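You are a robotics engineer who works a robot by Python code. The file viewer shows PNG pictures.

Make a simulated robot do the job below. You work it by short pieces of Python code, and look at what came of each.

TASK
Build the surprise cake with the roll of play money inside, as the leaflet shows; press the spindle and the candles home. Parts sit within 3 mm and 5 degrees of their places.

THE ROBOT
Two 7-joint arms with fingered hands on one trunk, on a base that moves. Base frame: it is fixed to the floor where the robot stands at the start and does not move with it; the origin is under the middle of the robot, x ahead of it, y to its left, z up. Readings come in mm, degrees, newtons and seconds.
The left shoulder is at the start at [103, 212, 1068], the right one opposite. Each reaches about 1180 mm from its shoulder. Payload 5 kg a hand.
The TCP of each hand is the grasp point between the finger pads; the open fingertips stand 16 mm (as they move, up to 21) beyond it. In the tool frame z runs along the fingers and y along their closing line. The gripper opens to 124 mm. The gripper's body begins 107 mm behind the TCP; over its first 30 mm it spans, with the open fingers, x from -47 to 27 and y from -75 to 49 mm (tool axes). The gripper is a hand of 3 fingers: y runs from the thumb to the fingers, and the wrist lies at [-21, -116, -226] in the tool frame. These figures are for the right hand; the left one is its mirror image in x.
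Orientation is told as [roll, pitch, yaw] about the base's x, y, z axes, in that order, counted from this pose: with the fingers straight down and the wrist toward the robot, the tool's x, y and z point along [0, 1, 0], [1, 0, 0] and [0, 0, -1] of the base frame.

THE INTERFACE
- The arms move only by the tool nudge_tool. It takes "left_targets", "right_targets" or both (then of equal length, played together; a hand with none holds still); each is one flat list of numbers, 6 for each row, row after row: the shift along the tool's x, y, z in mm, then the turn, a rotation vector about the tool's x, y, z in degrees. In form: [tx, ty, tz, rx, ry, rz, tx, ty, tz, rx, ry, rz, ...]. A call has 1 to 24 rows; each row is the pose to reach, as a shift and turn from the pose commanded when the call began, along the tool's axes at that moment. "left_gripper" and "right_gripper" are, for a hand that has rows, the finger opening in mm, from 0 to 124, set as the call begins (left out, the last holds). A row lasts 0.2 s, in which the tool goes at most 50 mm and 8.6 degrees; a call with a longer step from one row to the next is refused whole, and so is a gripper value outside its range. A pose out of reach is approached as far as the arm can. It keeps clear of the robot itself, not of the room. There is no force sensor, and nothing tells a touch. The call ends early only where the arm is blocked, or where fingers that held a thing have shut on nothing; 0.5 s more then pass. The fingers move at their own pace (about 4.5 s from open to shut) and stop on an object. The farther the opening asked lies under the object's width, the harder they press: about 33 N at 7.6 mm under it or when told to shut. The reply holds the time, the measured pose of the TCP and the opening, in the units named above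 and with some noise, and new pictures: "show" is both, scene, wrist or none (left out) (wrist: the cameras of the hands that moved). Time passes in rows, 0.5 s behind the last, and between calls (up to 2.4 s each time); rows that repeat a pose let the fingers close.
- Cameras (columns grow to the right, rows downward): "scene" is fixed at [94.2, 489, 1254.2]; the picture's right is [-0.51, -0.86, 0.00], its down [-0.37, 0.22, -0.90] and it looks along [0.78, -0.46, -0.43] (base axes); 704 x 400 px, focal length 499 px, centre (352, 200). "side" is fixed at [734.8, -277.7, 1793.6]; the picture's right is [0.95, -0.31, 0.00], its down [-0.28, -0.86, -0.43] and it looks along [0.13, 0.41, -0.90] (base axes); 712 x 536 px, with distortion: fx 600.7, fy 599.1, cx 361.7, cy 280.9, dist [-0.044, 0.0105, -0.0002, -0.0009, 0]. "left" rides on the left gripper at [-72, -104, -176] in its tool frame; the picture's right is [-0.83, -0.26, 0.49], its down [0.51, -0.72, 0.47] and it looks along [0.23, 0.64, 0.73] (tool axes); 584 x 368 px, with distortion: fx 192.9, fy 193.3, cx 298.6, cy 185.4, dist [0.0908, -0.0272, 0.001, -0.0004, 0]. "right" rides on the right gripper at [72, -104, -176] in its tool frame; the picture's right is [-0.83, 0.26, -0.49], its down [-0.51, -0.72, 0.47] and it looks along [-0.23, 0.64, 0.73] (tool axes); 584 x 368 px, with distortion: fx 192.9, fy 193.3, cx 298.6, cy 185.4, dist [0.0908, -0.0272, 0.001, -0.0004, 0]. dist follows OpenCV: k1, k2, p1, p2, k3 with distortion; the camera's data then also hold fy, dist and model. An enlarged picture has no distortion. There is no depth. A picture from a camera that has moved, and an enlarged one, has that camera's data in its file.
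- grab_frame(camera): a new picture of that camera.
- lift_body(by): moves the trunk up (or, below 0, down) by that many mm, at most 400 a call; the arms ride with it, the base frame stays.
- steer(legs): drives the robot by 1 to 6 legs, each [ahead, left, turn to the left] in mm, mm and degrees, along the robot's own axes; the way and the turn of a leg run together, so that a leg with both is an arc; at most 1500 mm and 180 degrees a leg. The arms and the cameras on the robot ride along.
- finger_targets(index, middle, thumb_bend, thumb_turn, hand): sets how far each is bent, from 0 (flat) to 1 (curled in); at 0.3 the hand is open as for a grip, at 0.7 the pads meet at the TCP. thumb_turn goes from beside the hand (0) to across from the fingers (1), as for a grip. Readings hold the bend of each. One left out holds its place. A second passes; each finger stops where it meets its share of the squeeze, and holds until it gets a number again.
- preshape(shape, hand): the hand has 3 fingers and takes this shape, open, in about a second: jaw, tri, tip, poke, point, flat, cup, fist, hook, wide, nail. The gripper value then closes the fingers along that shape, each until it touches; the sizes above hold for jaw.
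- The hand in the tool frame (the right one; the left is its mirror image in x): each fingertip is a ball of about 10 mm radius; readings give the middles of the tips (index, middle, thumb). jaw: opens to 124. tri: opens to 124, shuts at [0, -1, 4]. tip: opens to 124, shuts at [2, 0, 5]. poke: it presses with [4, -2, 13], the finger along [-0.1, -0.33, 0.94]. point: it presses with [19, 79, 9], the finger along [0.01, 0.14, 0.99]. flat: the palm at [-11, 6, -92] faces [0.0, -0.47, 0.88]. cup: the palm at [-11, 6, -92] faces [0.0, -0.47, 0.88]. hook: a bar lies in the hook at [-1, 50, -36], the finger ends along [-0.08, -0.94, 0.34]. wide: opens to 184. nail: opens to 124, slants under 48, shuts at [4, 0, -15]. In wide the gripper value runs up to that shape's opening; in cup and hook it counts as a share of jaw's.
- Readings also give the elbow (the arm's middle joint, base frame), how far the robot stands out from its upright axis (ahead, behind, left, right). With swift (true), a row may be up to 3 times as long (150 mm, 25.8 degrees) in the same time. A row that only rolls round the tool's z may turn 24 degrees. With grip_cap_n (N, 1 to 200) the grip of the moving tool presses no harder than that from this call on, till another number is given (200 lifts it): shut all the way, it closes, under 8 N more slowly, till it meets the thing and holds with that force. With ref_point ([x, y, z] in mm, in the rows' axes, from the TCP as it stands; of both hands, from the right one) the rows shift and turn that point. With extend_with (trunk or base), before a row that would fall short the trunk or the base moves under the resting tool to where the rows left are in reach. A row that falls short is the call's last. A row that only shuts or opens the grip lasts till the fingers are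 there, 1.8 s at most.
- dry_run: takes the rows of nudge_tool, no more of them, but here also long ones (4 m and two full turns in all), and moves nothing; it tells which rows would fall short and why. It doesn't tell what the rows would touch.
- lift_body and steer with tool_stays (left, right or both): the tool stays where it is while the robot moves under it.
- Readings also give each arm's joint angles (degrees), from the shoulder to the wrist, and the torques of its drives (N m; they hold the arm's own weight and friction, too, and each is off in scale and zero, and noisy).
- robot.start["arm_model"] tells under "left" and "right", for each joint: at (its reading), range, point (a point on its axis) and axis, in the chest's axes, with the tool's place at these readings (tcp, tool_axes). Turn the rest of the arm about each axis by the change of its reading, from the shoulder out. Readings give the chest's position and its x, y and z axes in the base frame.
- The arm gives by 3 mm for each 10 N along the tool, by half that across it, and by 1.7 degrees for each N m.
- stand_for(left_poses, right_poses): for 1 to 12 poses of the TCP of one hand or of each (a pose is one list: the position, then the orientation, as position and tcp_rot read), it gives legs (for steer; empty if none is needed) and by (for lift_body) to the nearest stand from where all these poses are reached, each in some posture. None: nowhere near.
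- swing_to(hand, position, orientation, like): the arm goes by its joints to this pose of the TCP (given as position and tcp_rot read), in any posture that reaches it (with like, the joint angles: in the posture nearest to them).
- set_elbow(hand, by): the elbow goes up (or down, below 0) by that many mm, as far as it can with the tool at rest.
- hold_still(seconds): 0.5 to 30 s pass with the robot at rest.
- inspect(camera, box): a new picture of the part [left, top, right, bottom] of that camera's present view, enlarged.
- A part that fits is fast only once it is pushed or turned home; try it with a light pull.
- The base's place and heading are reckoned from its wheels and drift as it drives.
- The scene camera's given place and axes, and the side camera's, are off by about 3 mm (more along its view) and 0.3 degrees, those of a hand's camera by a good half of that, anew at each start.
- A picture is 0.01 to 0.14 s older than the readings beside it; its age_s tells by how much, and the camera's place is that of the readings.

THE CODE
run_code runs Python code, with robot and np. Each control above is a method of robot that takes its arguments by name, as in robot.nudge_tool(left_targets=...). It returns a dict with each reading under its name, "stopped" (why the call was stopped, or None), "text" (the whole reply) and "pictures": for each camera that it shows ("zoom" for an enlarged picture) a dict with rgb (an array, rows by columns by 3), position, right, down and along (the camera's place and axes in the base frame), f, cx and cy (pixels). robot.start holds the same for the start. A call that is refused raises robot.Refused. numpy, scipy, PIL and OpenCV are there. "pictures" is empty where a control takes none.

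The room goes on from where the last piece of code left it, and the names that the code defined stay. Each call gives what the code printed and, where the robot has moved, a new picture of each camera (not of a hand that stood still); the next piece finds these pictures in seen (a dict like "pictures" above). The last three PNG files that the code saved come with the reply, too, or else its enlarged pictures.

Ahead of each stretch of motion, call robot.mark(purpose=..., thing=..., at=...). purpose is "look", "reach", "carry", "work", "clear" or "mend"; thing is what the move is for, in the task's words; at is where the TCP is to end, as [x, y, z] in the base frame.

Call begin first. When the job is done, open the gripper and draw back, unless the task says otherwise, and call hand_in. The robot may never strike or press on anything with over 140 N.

Request:
begin()

```text
The code runs in /workdir/runs/start0.
t: 0.0
left_position: [735.8, 386.0, 1035.5]
left_tcp_rot: [0.0, 0.0, 0.0]
left_width: 123.8
left_shape: jaw
left_bend: [0.3, 0.3, 0.3, 0.97]
left_fingertips: [[-9.3, 71.7, 3.2], [15.8, 70.9, 4.9], [0.1, -71.9, 2.2]]
left_joint angles: [93.7, 50.0, -15.6, 110.2, 56.4, -109.3, 26.9]
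left_joint torques: [33.13, 12.09, 12.18, 2.48, -0.14, 1.09, 0.36]
left_elbow: [387.9, 572.5, 923.8]
right_position: [654.6, -228.7, 1055.3]
right_tcp_rot: [0.1, 0.0, 0.0]
right_width: 123.7
right_shape: jaw
right_bend: [0.3, 0.3, 0.3, 0.97]
right_fingertips: [[9.4, 71.4, 3.6], [-16.2, 71.7, 5.4], [-0.1, -72.6, 1.3]]
right_joint angles: [110.8, 52.0, -38.4, 125.4, -112.5, 110.4, -124.9]
right_joint torques: [34.78, 4.49, 14.86, -1.89, -0.88, -0.68, 0.43]
right_elbow: [411.7, -574.7, 1010.2]
trunk travel left (down, up): [-257.0, 307.0]
robot x, y, heading: [1.7, 3.4, -0.2]
stands out: [832.0, 299.0, 668.0, 669.0]
chest position: [86.3, -0.9, 1080.0]
chest axes: [[0.798, 0.0, -0.6027], [0.0, 1.0, 0.0], [0.6027, 0.0, 0.798]]
at 0 s; pictures: scene, right, left, side
```

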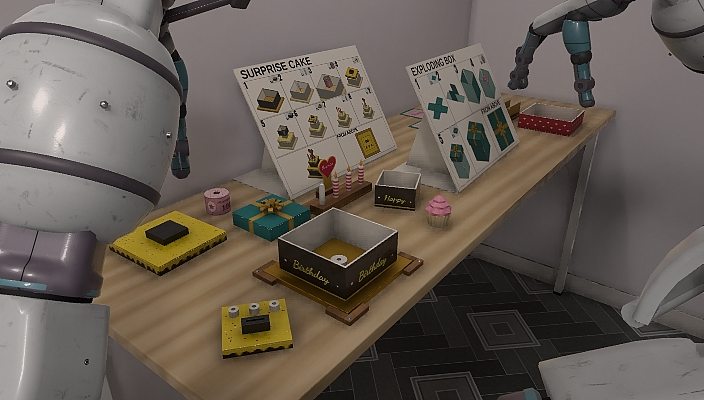

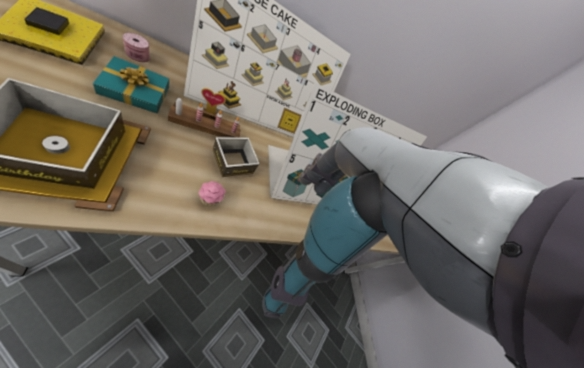

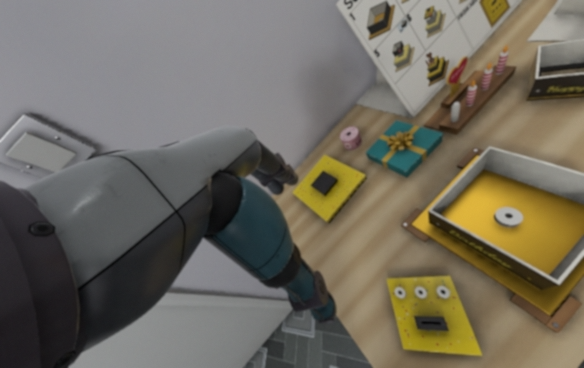

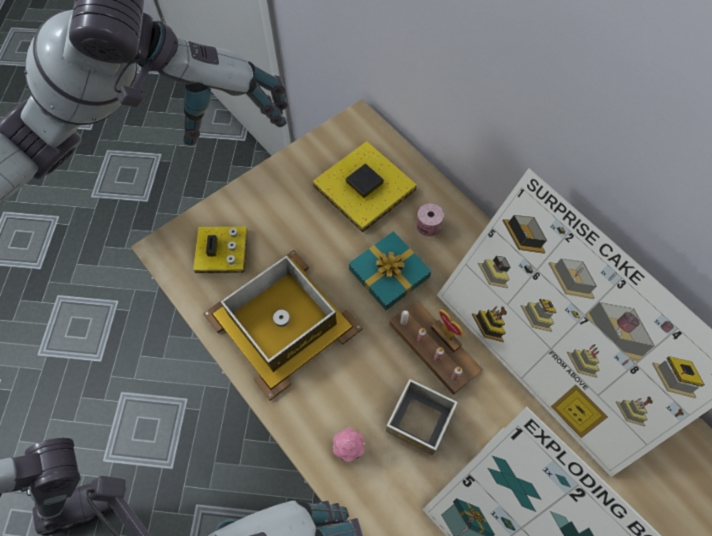

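```python
from PIL import Image
import cv2
def save(p,name):
    Image.fromarray(np.asarray(p['rgb']).astype(np.uint8)).save(name)
r=robot.inspect(camera='scene',box=[225,35,405,205]); save(r['pictures']['zoom'],'a.png'); print(r['pictures']['zoom']['rgb'].shape, {k:v for k,v in r['pictures']['zoom'].items() if k!='rgb'})
r=robot.inspect(camera='side',box=[430,160,712,480]); save(r['pictures']['zoom'],'b.png')
print(robot.start.keys()); print(robot.start['arm_model'])
```

```text
(400, 704, 3) {'position': array([  94.2,  489. , 1254.2]), 'right': array([-0.5071, -0.8619,  0.    ]), 'down': array([-0.3729,  0.2194, -0.9015]), 'along': array([ 0.777 , -0.4572, -0.4327]), 'f': 1174.5, 'cx': 439.1, 'cy': 388.2, 'age_s': 0.087}
dict_keys(['stopped', 'text', 't', 'left_position', 'left_tcp_rot', 'left_width', 'left_shape', 'left_bend', 'left_fingertips', 'left_joint angles', 'left_joint torques', 'left_elbow', 'right_position', 'right_tcp_rot', 'right_width', 'right_shape', 'right_bend', 'right_fingertips', 'right_joint angles', 'right_joint torques', 'right_elbow', 'trunk travel left (down, up)', 'robot x, y, heading', 'stands out', 'chest position', 'chest axes', 'pictures', 'arm_model'])
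{'left': {'at': [93.73, 50.04, -15.62, 110.23, 56.37, -109.34, 26.94], 'range': [[-66.0, 170.0], [-23.0, 147.0], [-147.0, 147.0], [2.0, 144.0], [-164.0, 164.0], [-115.0, 115.0], [-172.0, 172.0]], 'point': [[20.0, 127.9, 0.0], [20.0, 211.7, 0.0], [112.0, 321.7, 6.0], [331.8, 572.2, 55.0], [342.8, 535.5, 195.7], [316.6, 407.1, 465.9], [369.5, 407.1, 450.8]], 'axis': [[0.0, -1.0, 0.0], [-0.0651, 0.0, 0.9979], [-0.641, -0.7664, -0.0418], [0.7541, -0.6186, -0.2207], [0.0872, 0.4274, -0.8999], [-0.1244, -0.8916, -0.4355], [-0.9615, 0.0, 0.2747]], 'slides': [False, False, False, False, False, False, False], 'tcp': [544.9, 385.8, 355.7], 'tool_axes': [[-0.0001, 1.0, -0.0002], [0.7981, 0.0002, 0.6026], [0.6026, -0.0001, -0.7981]]}, 'right': {'at': [110.83, 51.96, -38.43, 125.45, -112.46, 110.41, -124.91], 'range': [[-66.0, 170.0], [-23.0, 147.0], [-147.0, 147.0], [2.0, 144.0], [-164.0, 164.0], [-115.0, 115.0], [-172.0, 172.0]], 'point': [[20.0, -128.0, 0.0], [20.0, -211.7, 0.0], [102.7, -324.8, 31.4], [302.0, -574.7, 137.4], [295.9, -481.2, 249.0], [239.4, -250.3, 432.5], [292.3, -250.3, 417.5]], 'axis': [[0.0, -1.0, 0.0], [0.3556, 0.0, -0.9347], [0.576, -0.7876, 0.2191], [-0.7976, -0.4828, 0.3616], [-0.1882, 0.7688, 0.6112], [-0.2248, 0.5721, -0.7888], [0.9617, -0.0001, -0.2742]], 'slides': [False, False, False, False, False, False, False], 'tcp': [467.8, -229.0, 322.5], 'tool_axes': [[0.0, 1.0, -0.0003], [0.7977, 0.0001, 0.603], [0.603, -0.0002, -0.7977]]}}
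at 0 s; pictures: a.png, b.png
```

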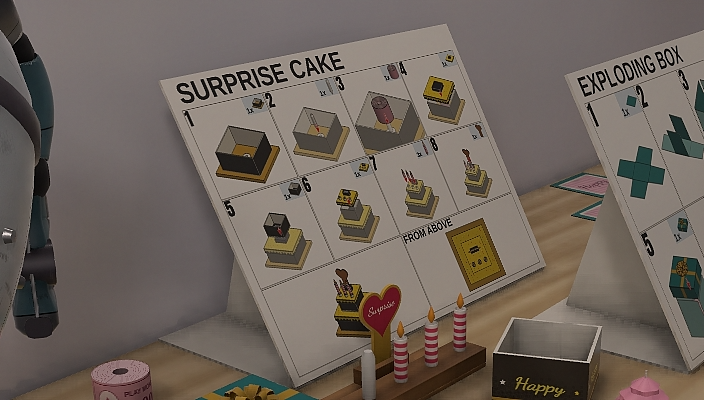

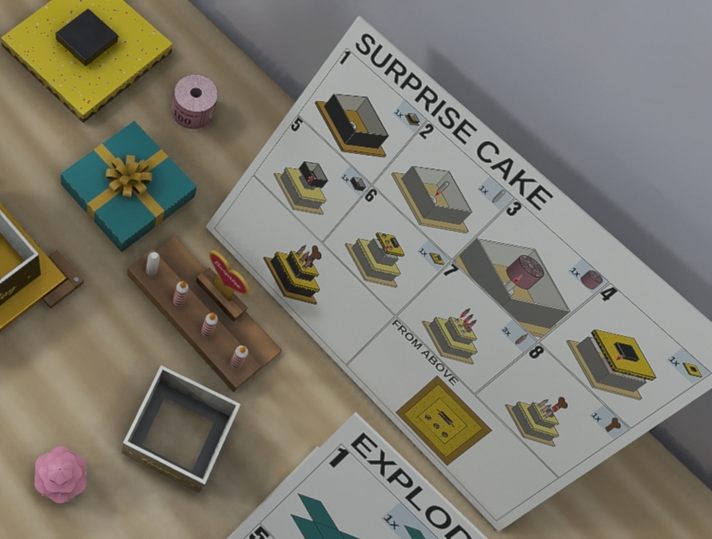

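```python
def zoom(cam,box,name=None,scale=1.5):
    r=robot.inspect(camera=cam,box=list(box)); p=r['pictures']['zoom']
    if name:
        im=Image.fromarray(np.asarray(p['rgb']).astype(np.uint8))
        if scale!=1: im=im.resize((int(im.width*scale),int(im.height*scale)),Image.LANCZOS)
        im.save(name)
    return p
zoom('scene',[235,58,325,118],'a.png',2)
zoom('scene',[295,50,385,110],'b.png',2)
zoom('scene',[250,100,340,160],'c.png',2);
```

```text
at 0 s; pictures: a.png, b.png, c.png
```

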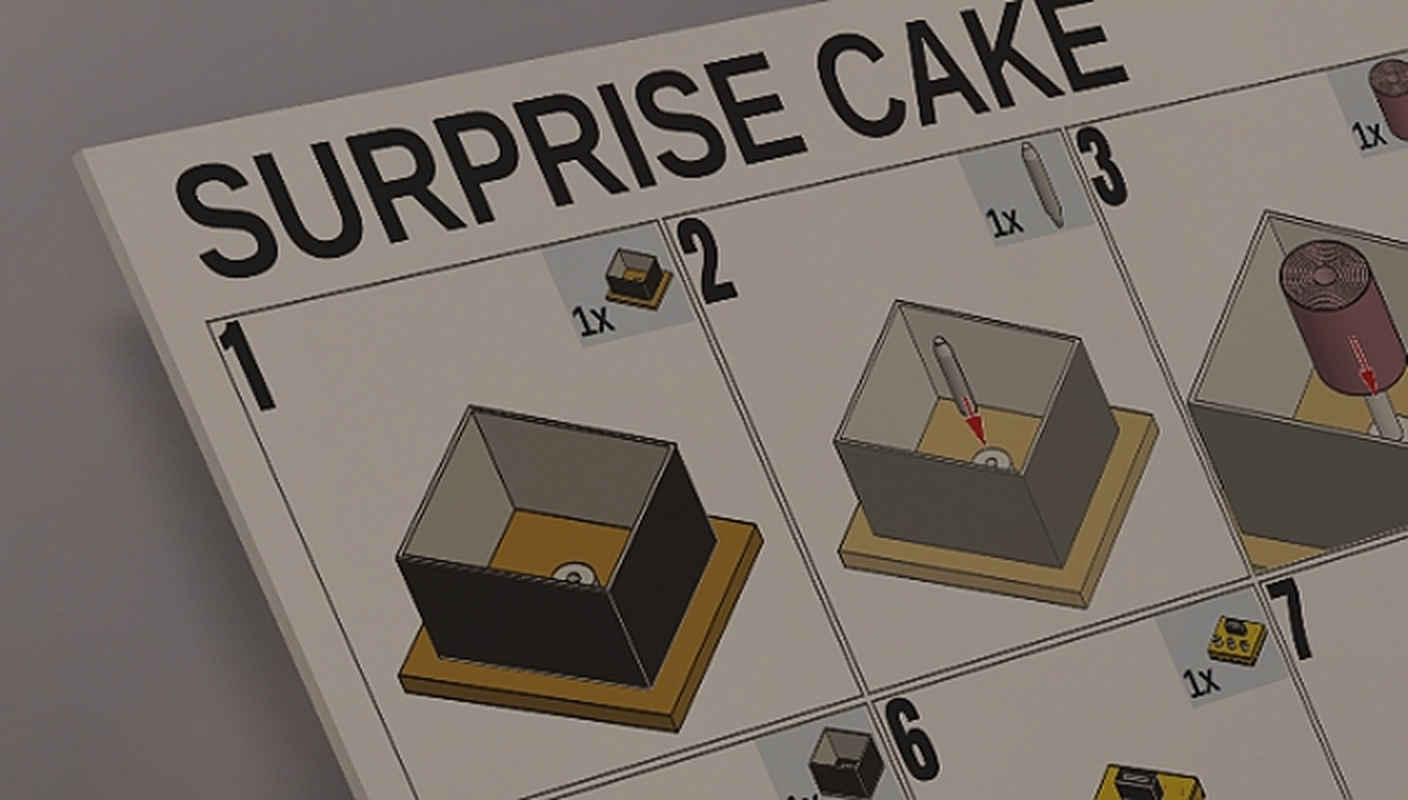

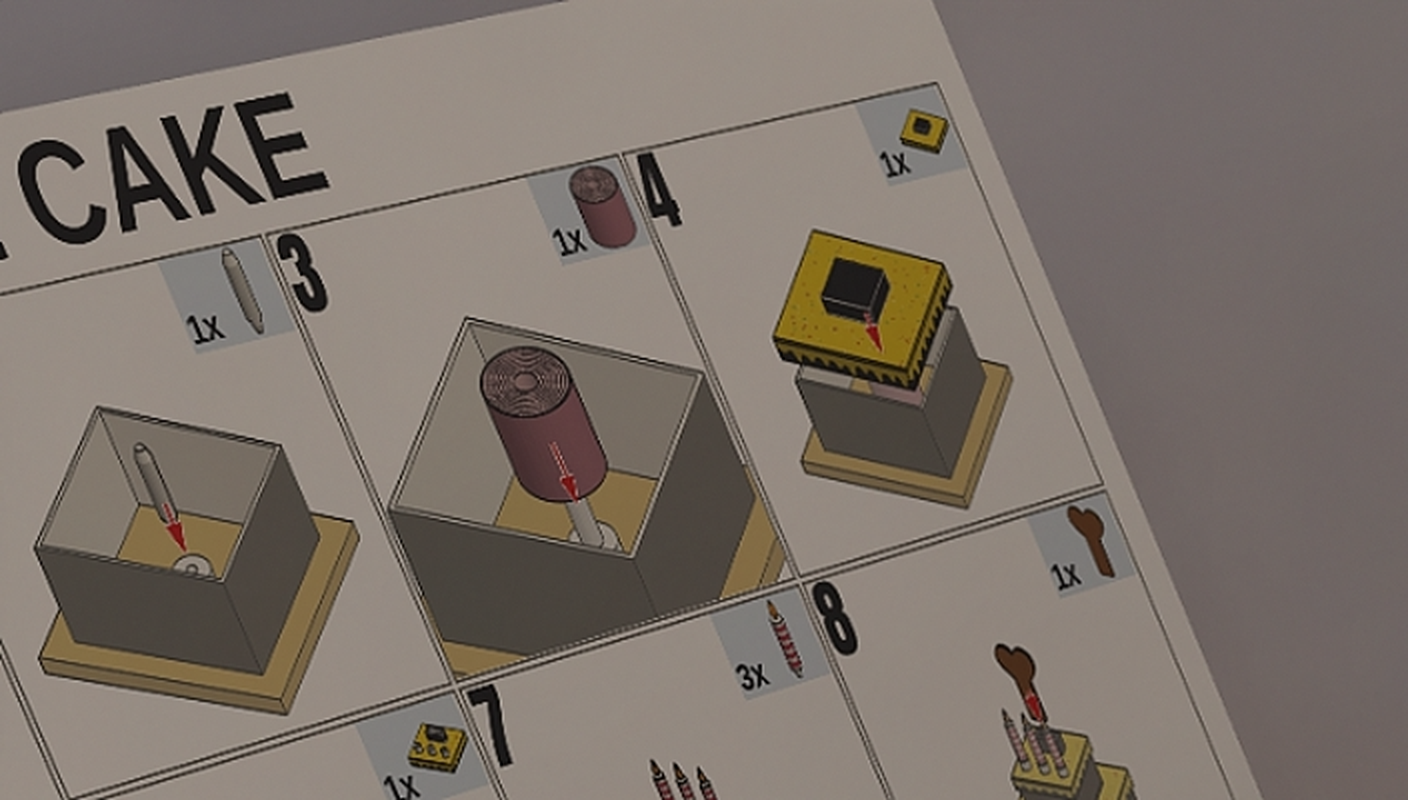

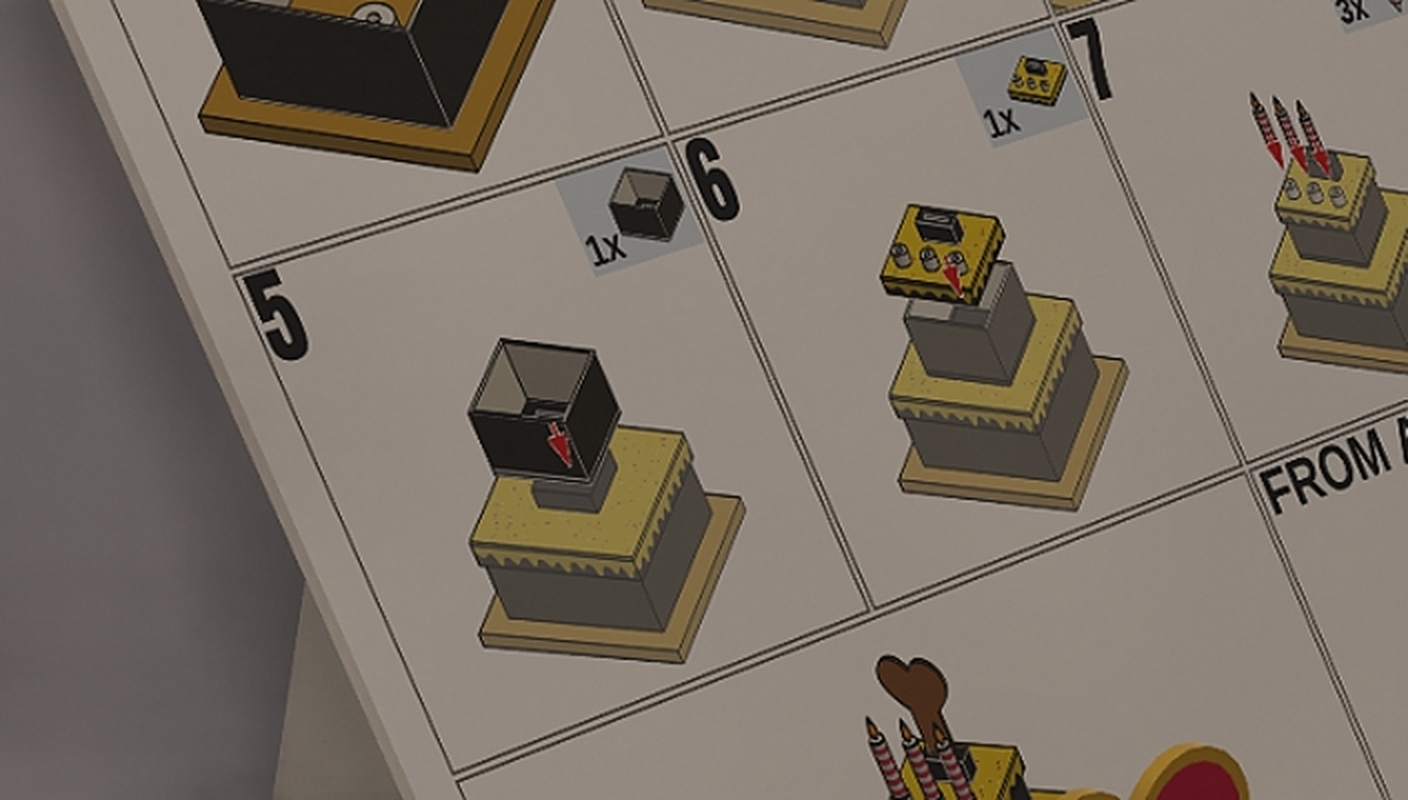

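```python
zoom('scene',[315,90,405,165],'a.png',2)
zoom('side',[540,340,670,445],'b.png',2)
zoom('side',[455,245,575,350],'c.png',2);
```

```text
at 0 s; pictures: a.png, b.png, c.png
```

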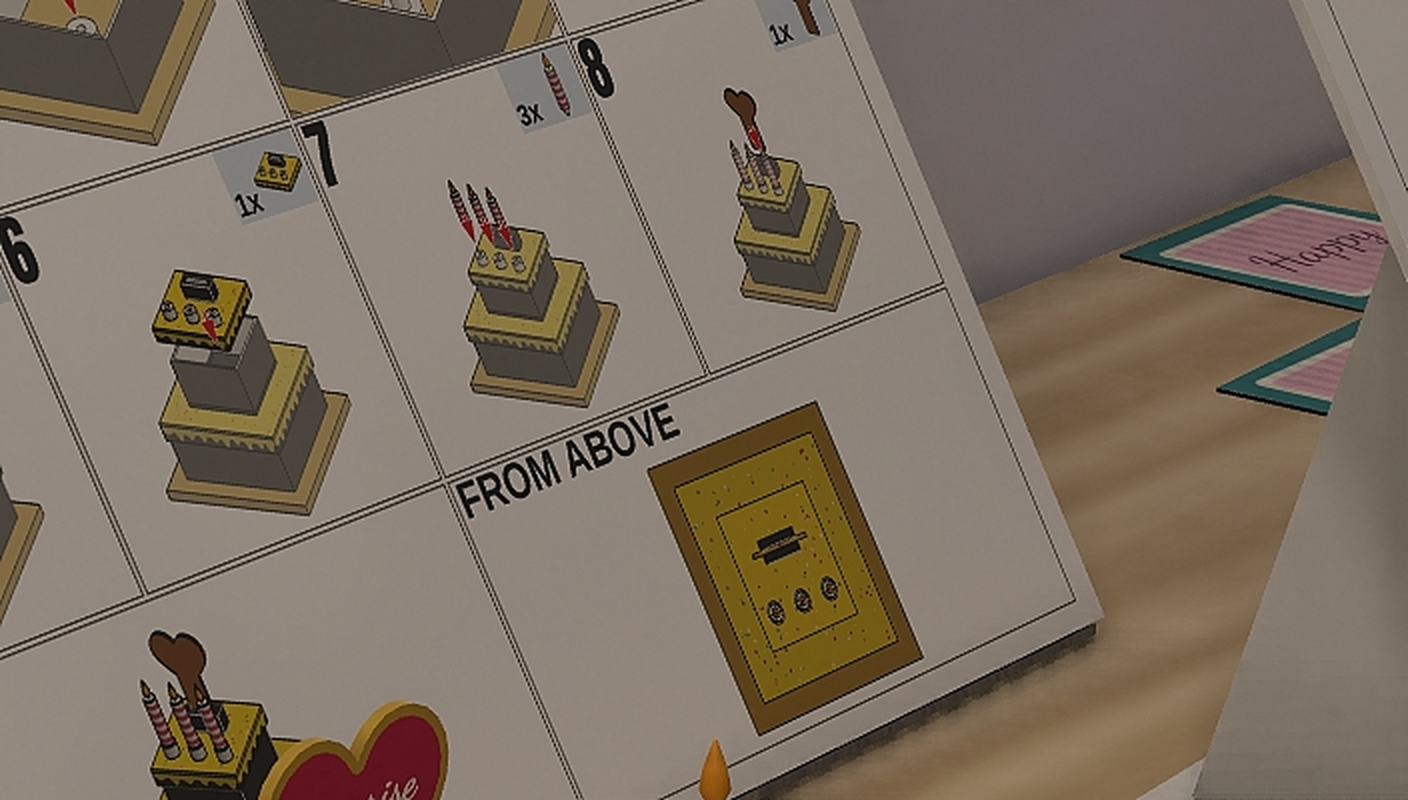

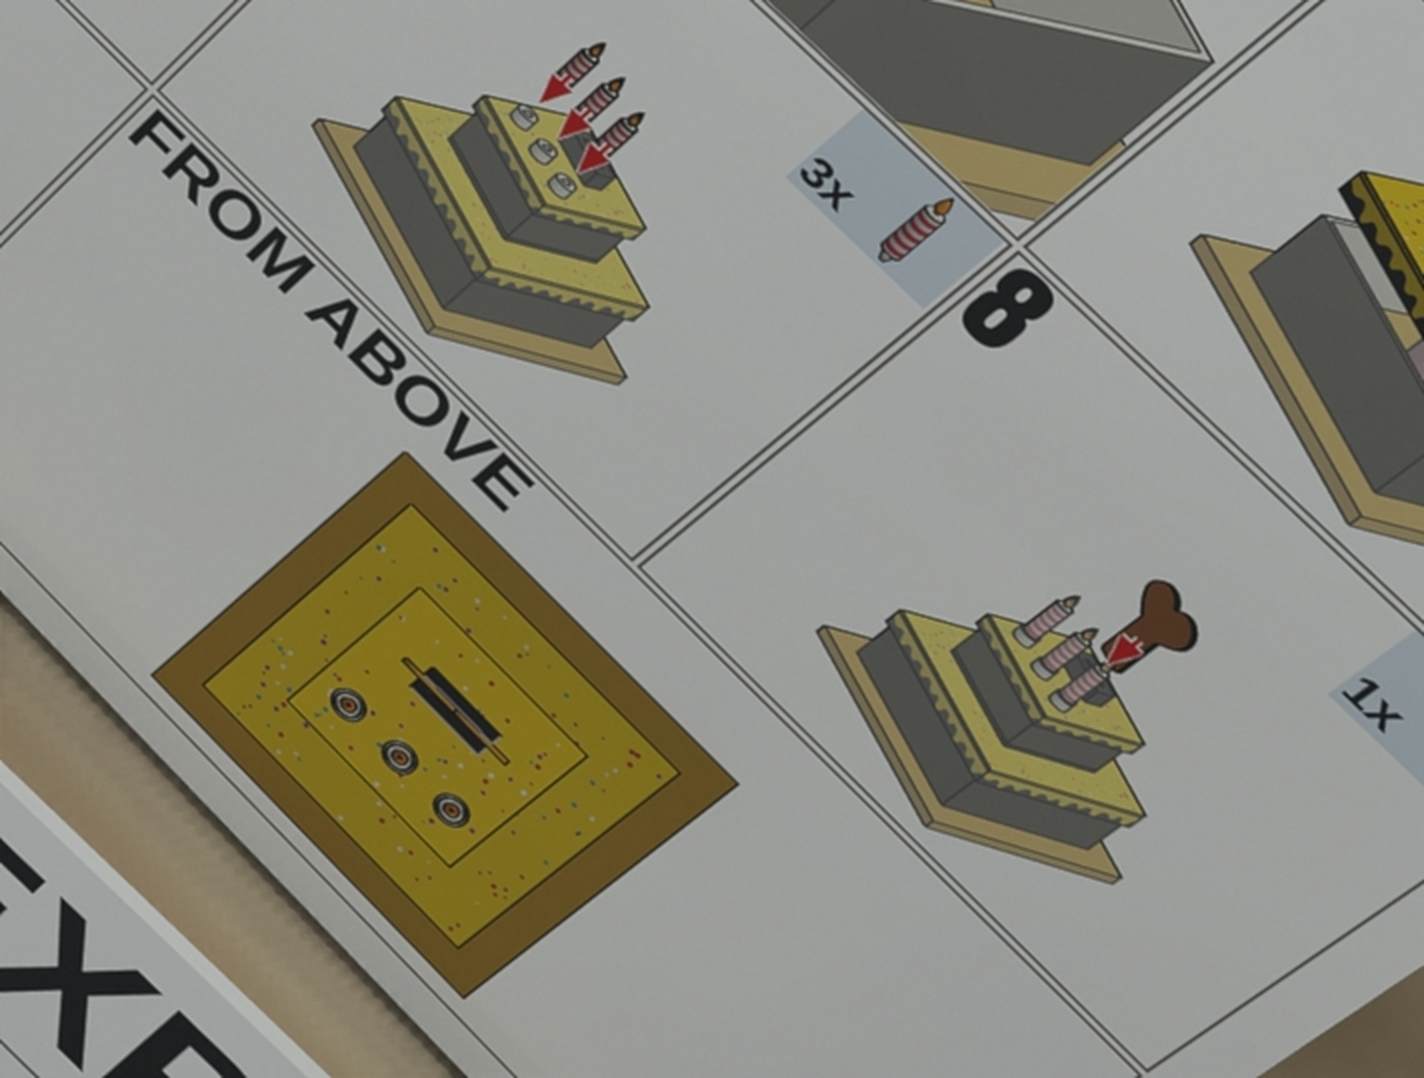

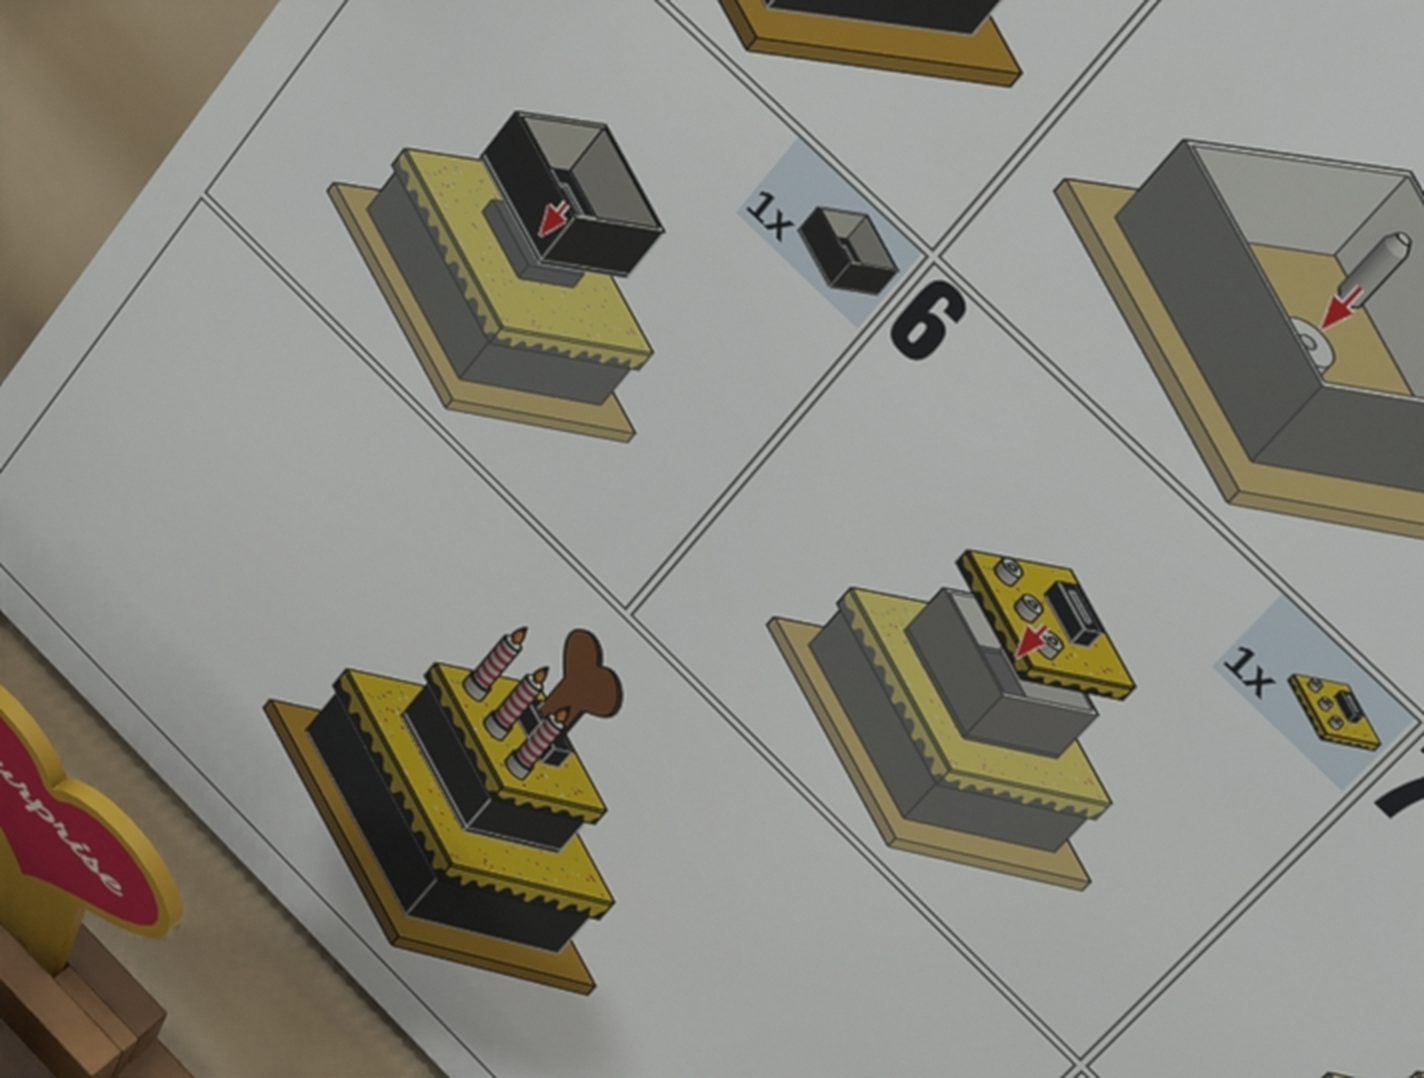

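```python
Z={}
Z['s_base']=zoom('side',[195,240,375,405],'a.png',2)
Z['c_base']=zoom('scene',[245,200,430,330],'b.png',2)
Z['s_rack']=zoom('side',[380,295,490,400],'c.png',2)
for k,p in Z.items(): print(k,p['rgb'].shape,{a:b for a,b in p.items() if a!='rgb'})
```

```text
s_base (539, 712, 3) {'position': array([ 734.8, -277.7, 1793.6]), 'right': array([ 0.9515, -0.3077,  0.    ]), 'down': array([-0.2782, -0.8603, -0.4272]), 'along': array([ 0.1314,  0.4064, -0.9042]), 'f': 1947.7, 'cx': 605.7, 'cy': 133.3, 'age_s': 0.082}
c_base (400, 704, 3) {'position': array([  94.2,  489. , 1254.2]), 'right': array([-0.5071, -0.8619,  0.    ]), 'down': array([-0.3729,  0.2194, -0.9015]), 'along': array([ 0.777 , -0.4572, -0.4327]), 'f': 1535.9, 'cx': 396.6, 'cy': 0.0, 'age_s': 0.087}
s_rack (539, 712, 3) {'position': array([ 734.8, -277.7, 1793.6]), 'right': array([ 0.9515, -0.3077,  0.    ]), 'down': array([-0.2782, -0.8603, -0.4272]), 'along': array([ 0.1314,  0.4064, -0.9042]), 'f': 3058.6, 'cx': -18.9, 'cy': -72.0, 'age_s': 0.082}
at 0 s; pictures: a.png, b.png, c.png
```

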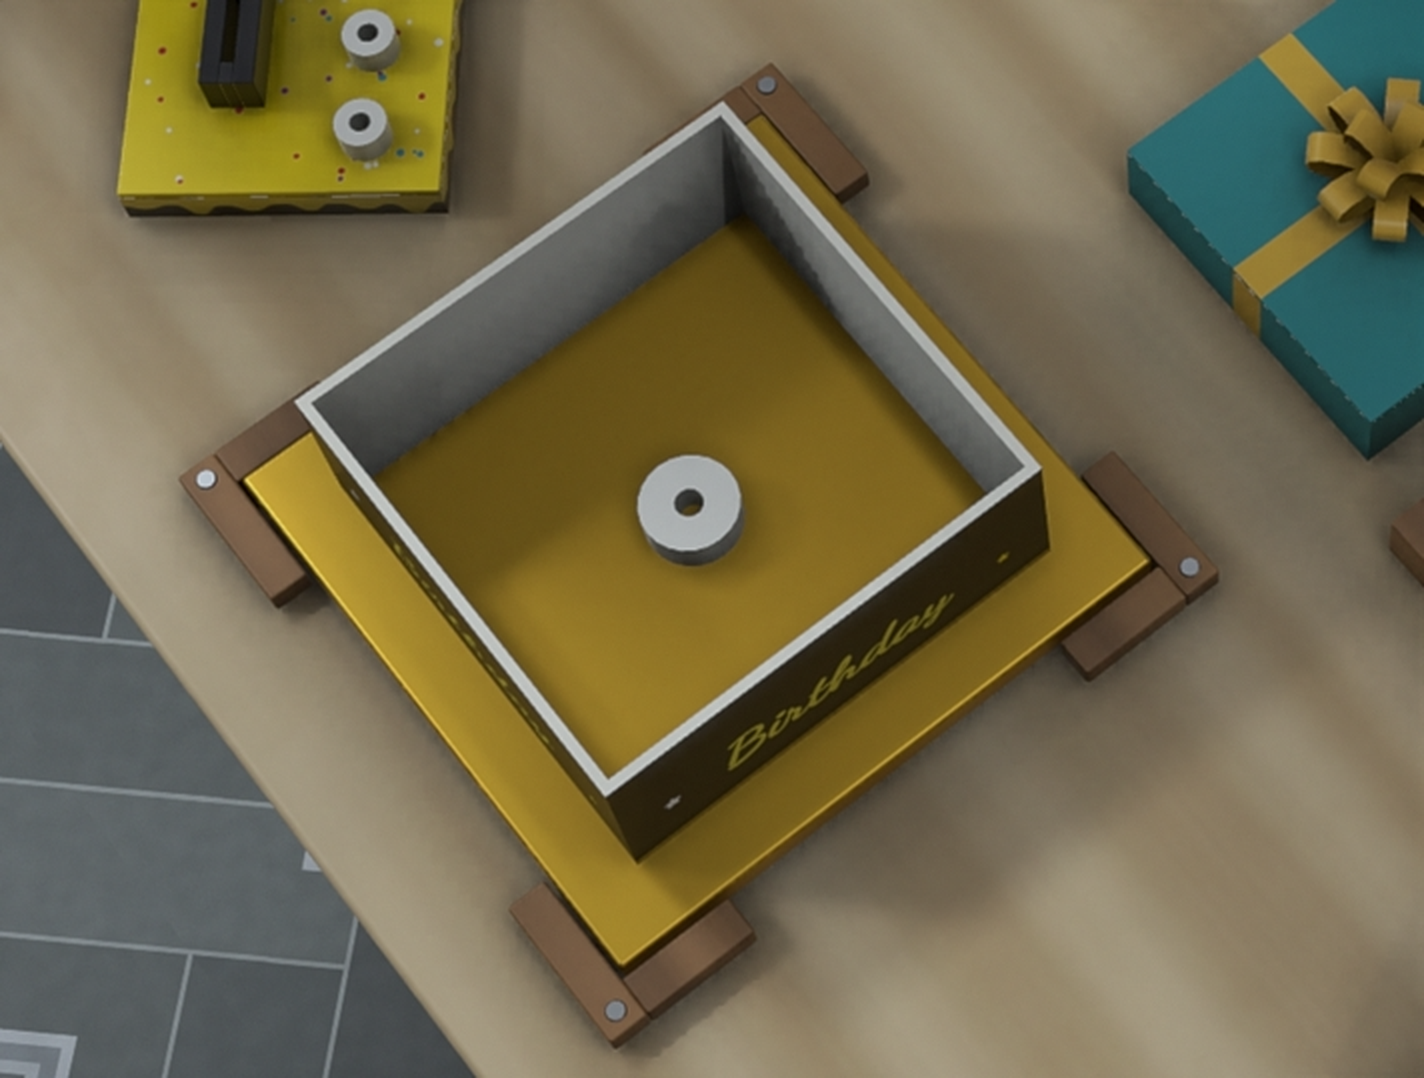

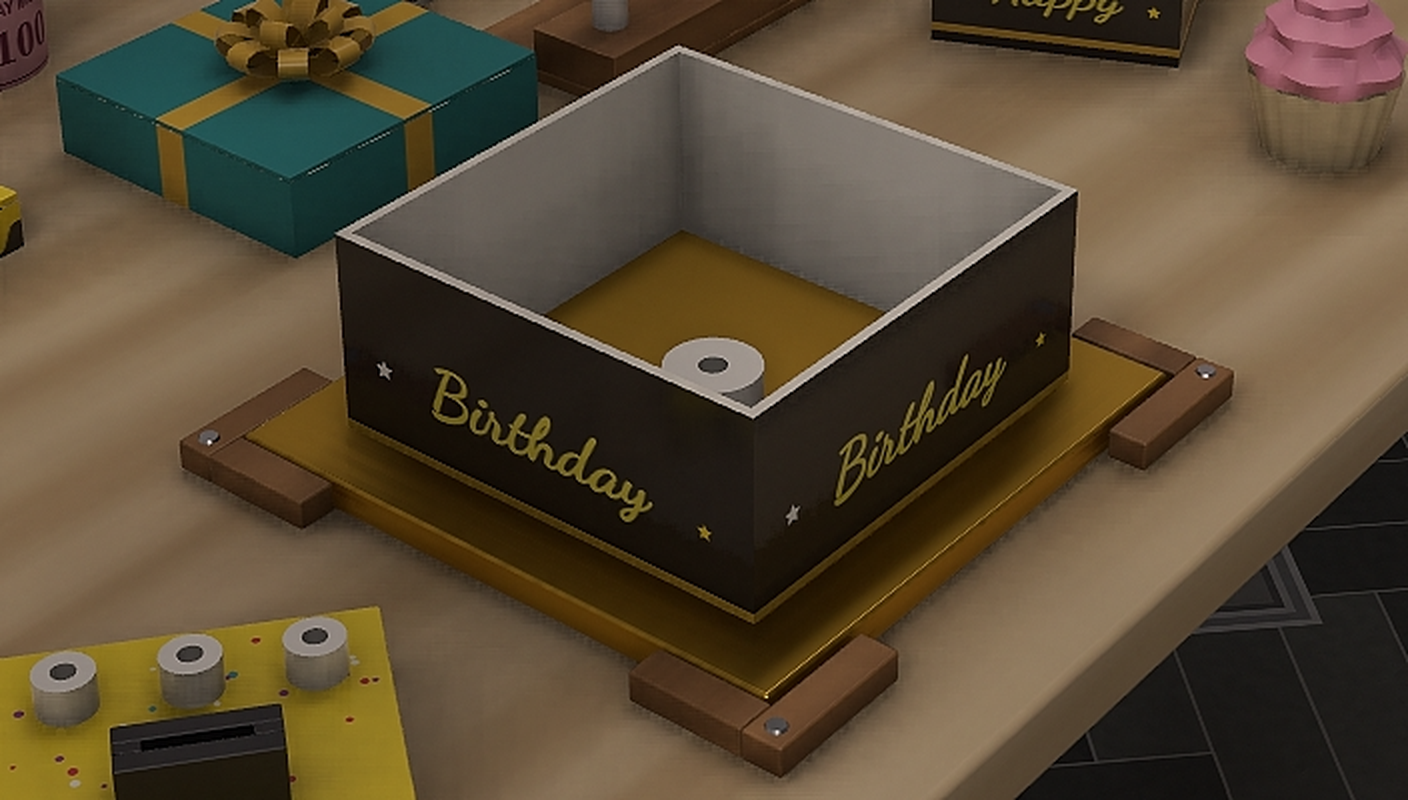

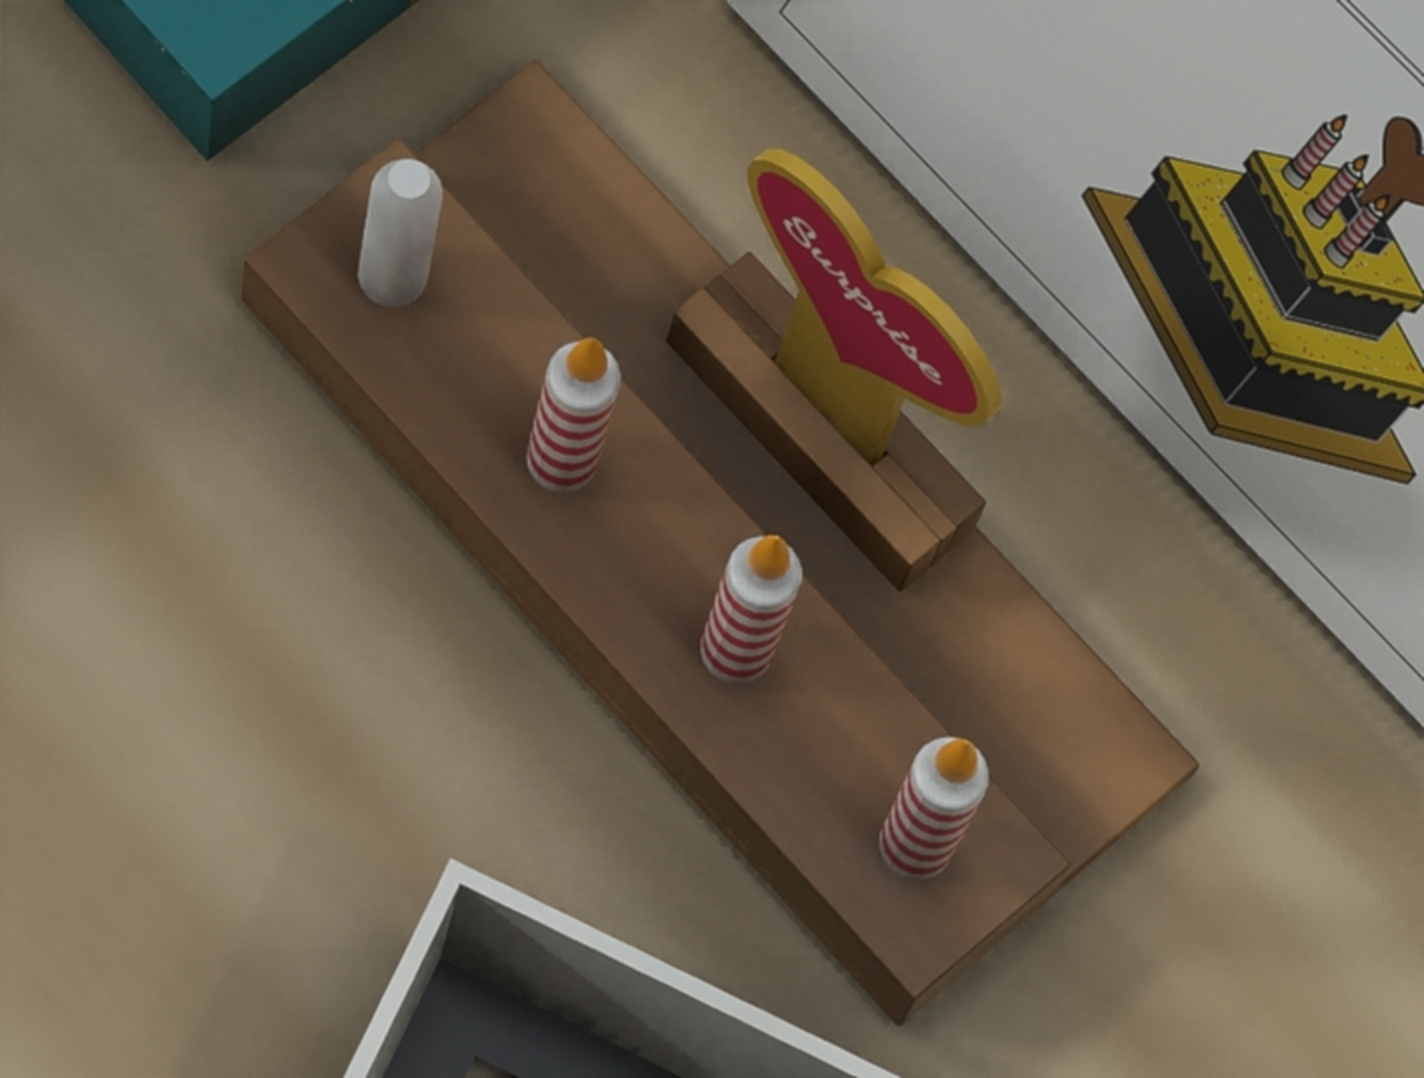

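```python
Z['c_rack']=zoom('scene',[295,148,385,218],'a.png',2)
Z['s_slid']=zoom('side',[175,205,275,295],'b.png',2)
Z['c_slid']=zoom('scene',[205,292,310,365],'c.png',2)
```

```text
at 0 s; pictures: a.png, b.png, c.png
```

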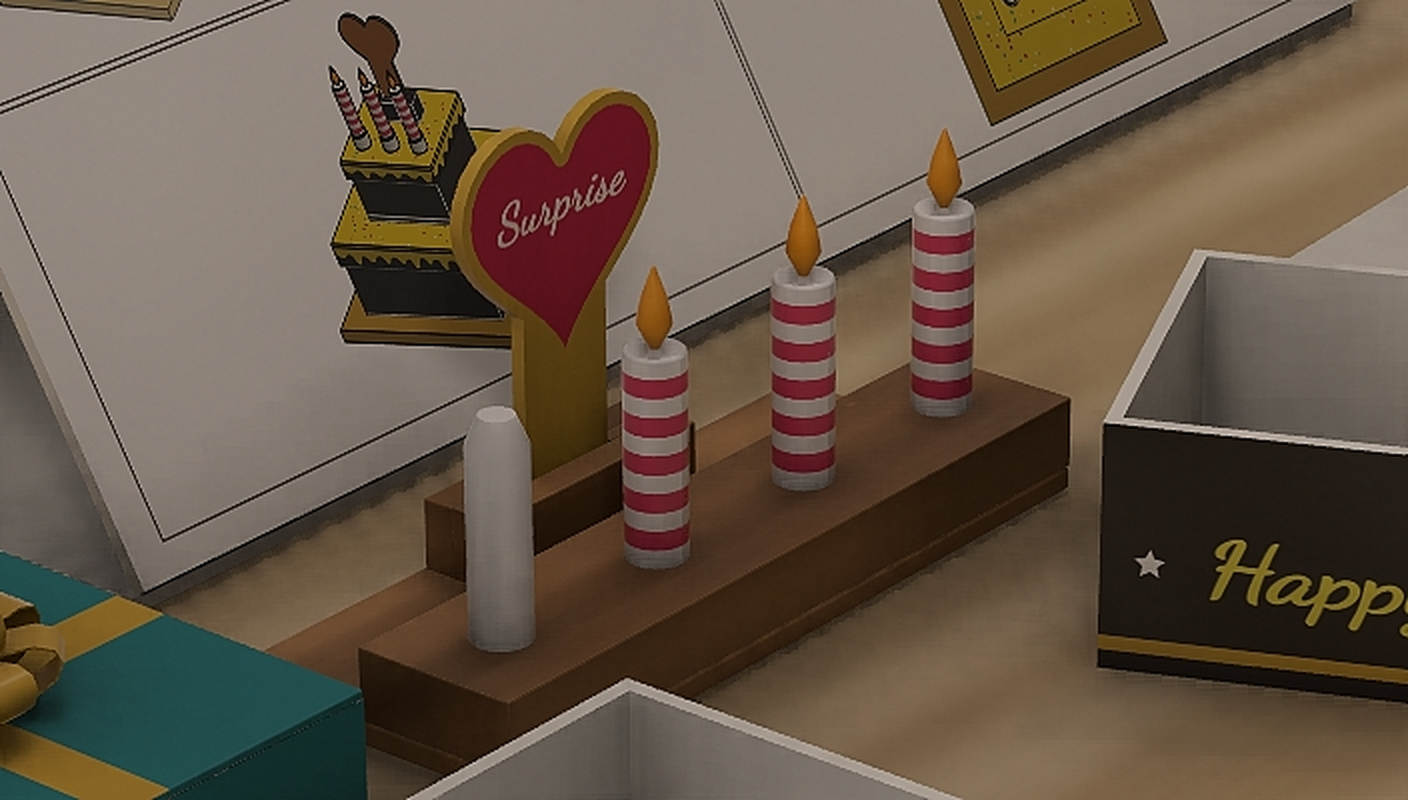

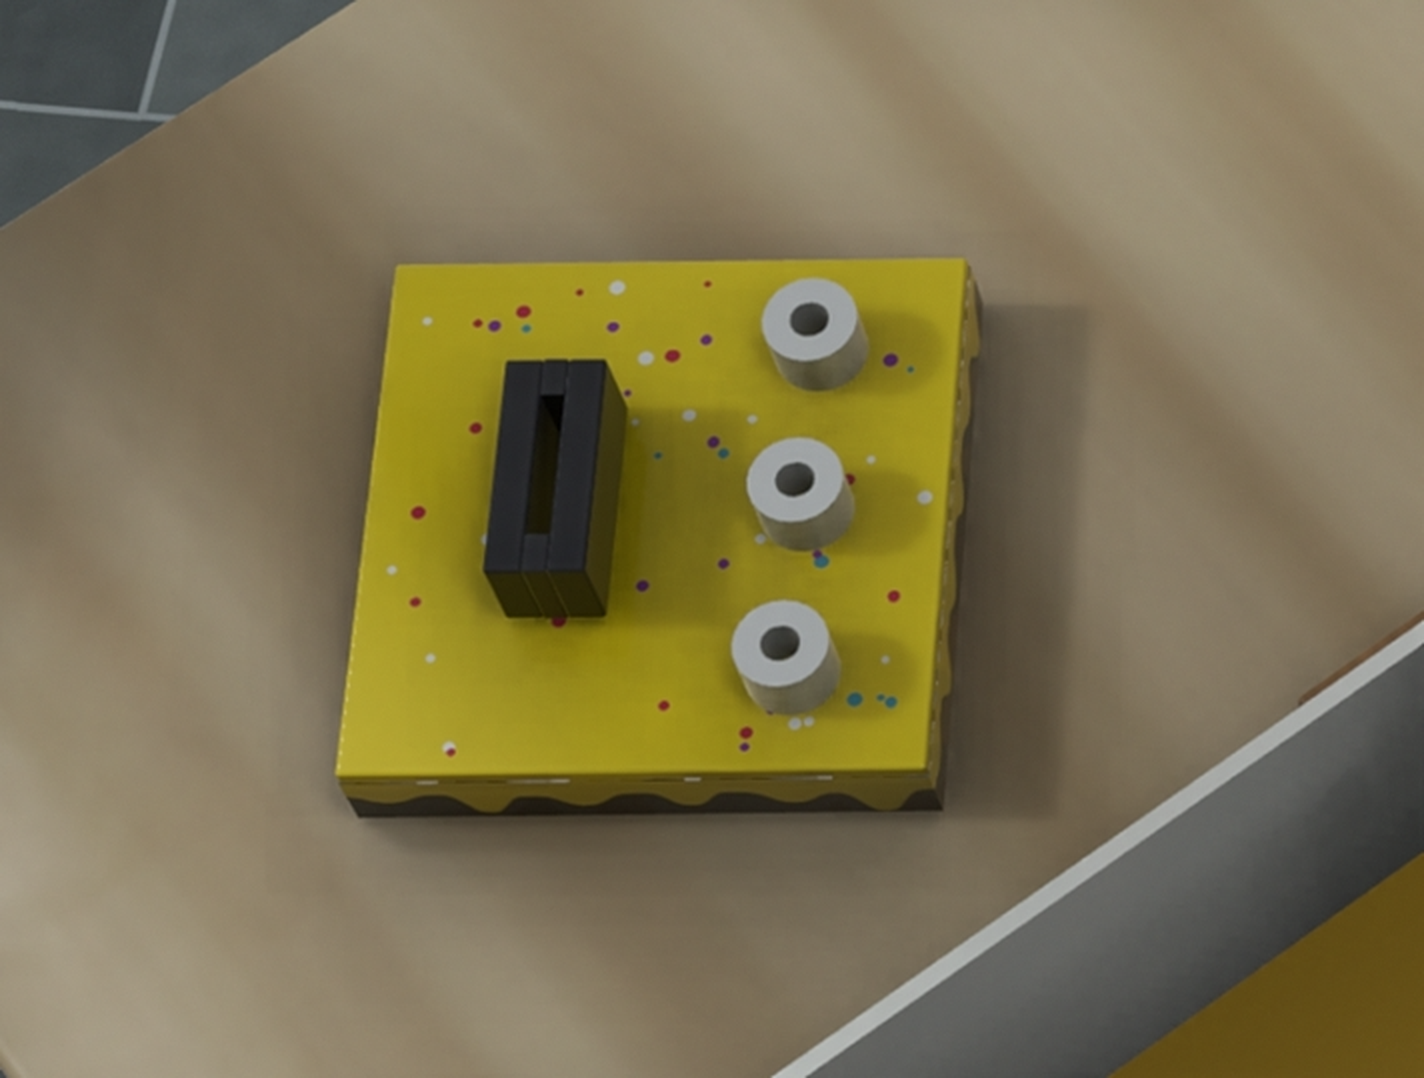

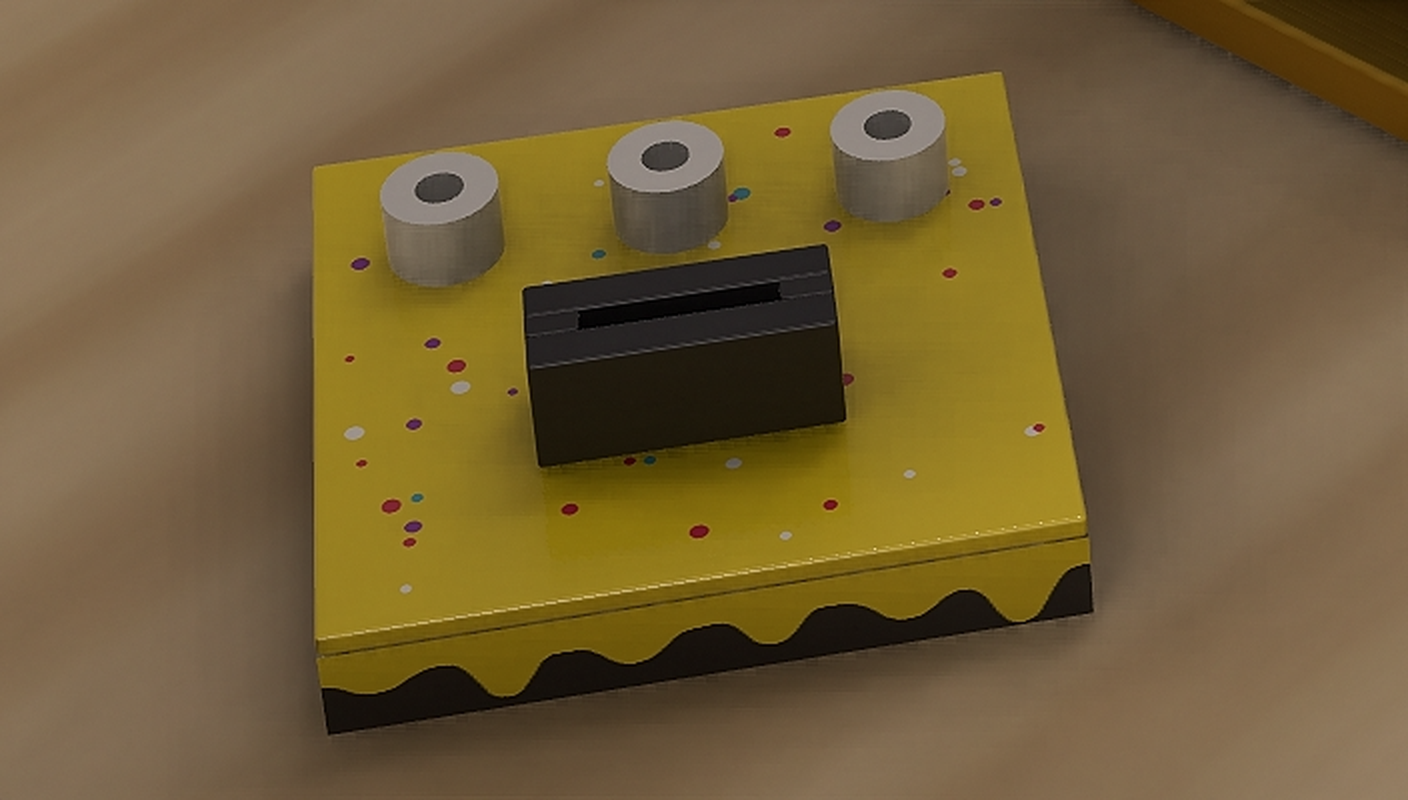

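```python
Z['s_blid']=zoom('side',[305,135,455,245],'a.png',2)
Z['c_blid']=zoom('scene',[100,180,245,280],'b.png',2)
Z['s_tier']=zoom('side',[370,370,470,460],'c.png',2)
```

```text
at 0 s; pictures: a.png, b.png, c.png
```

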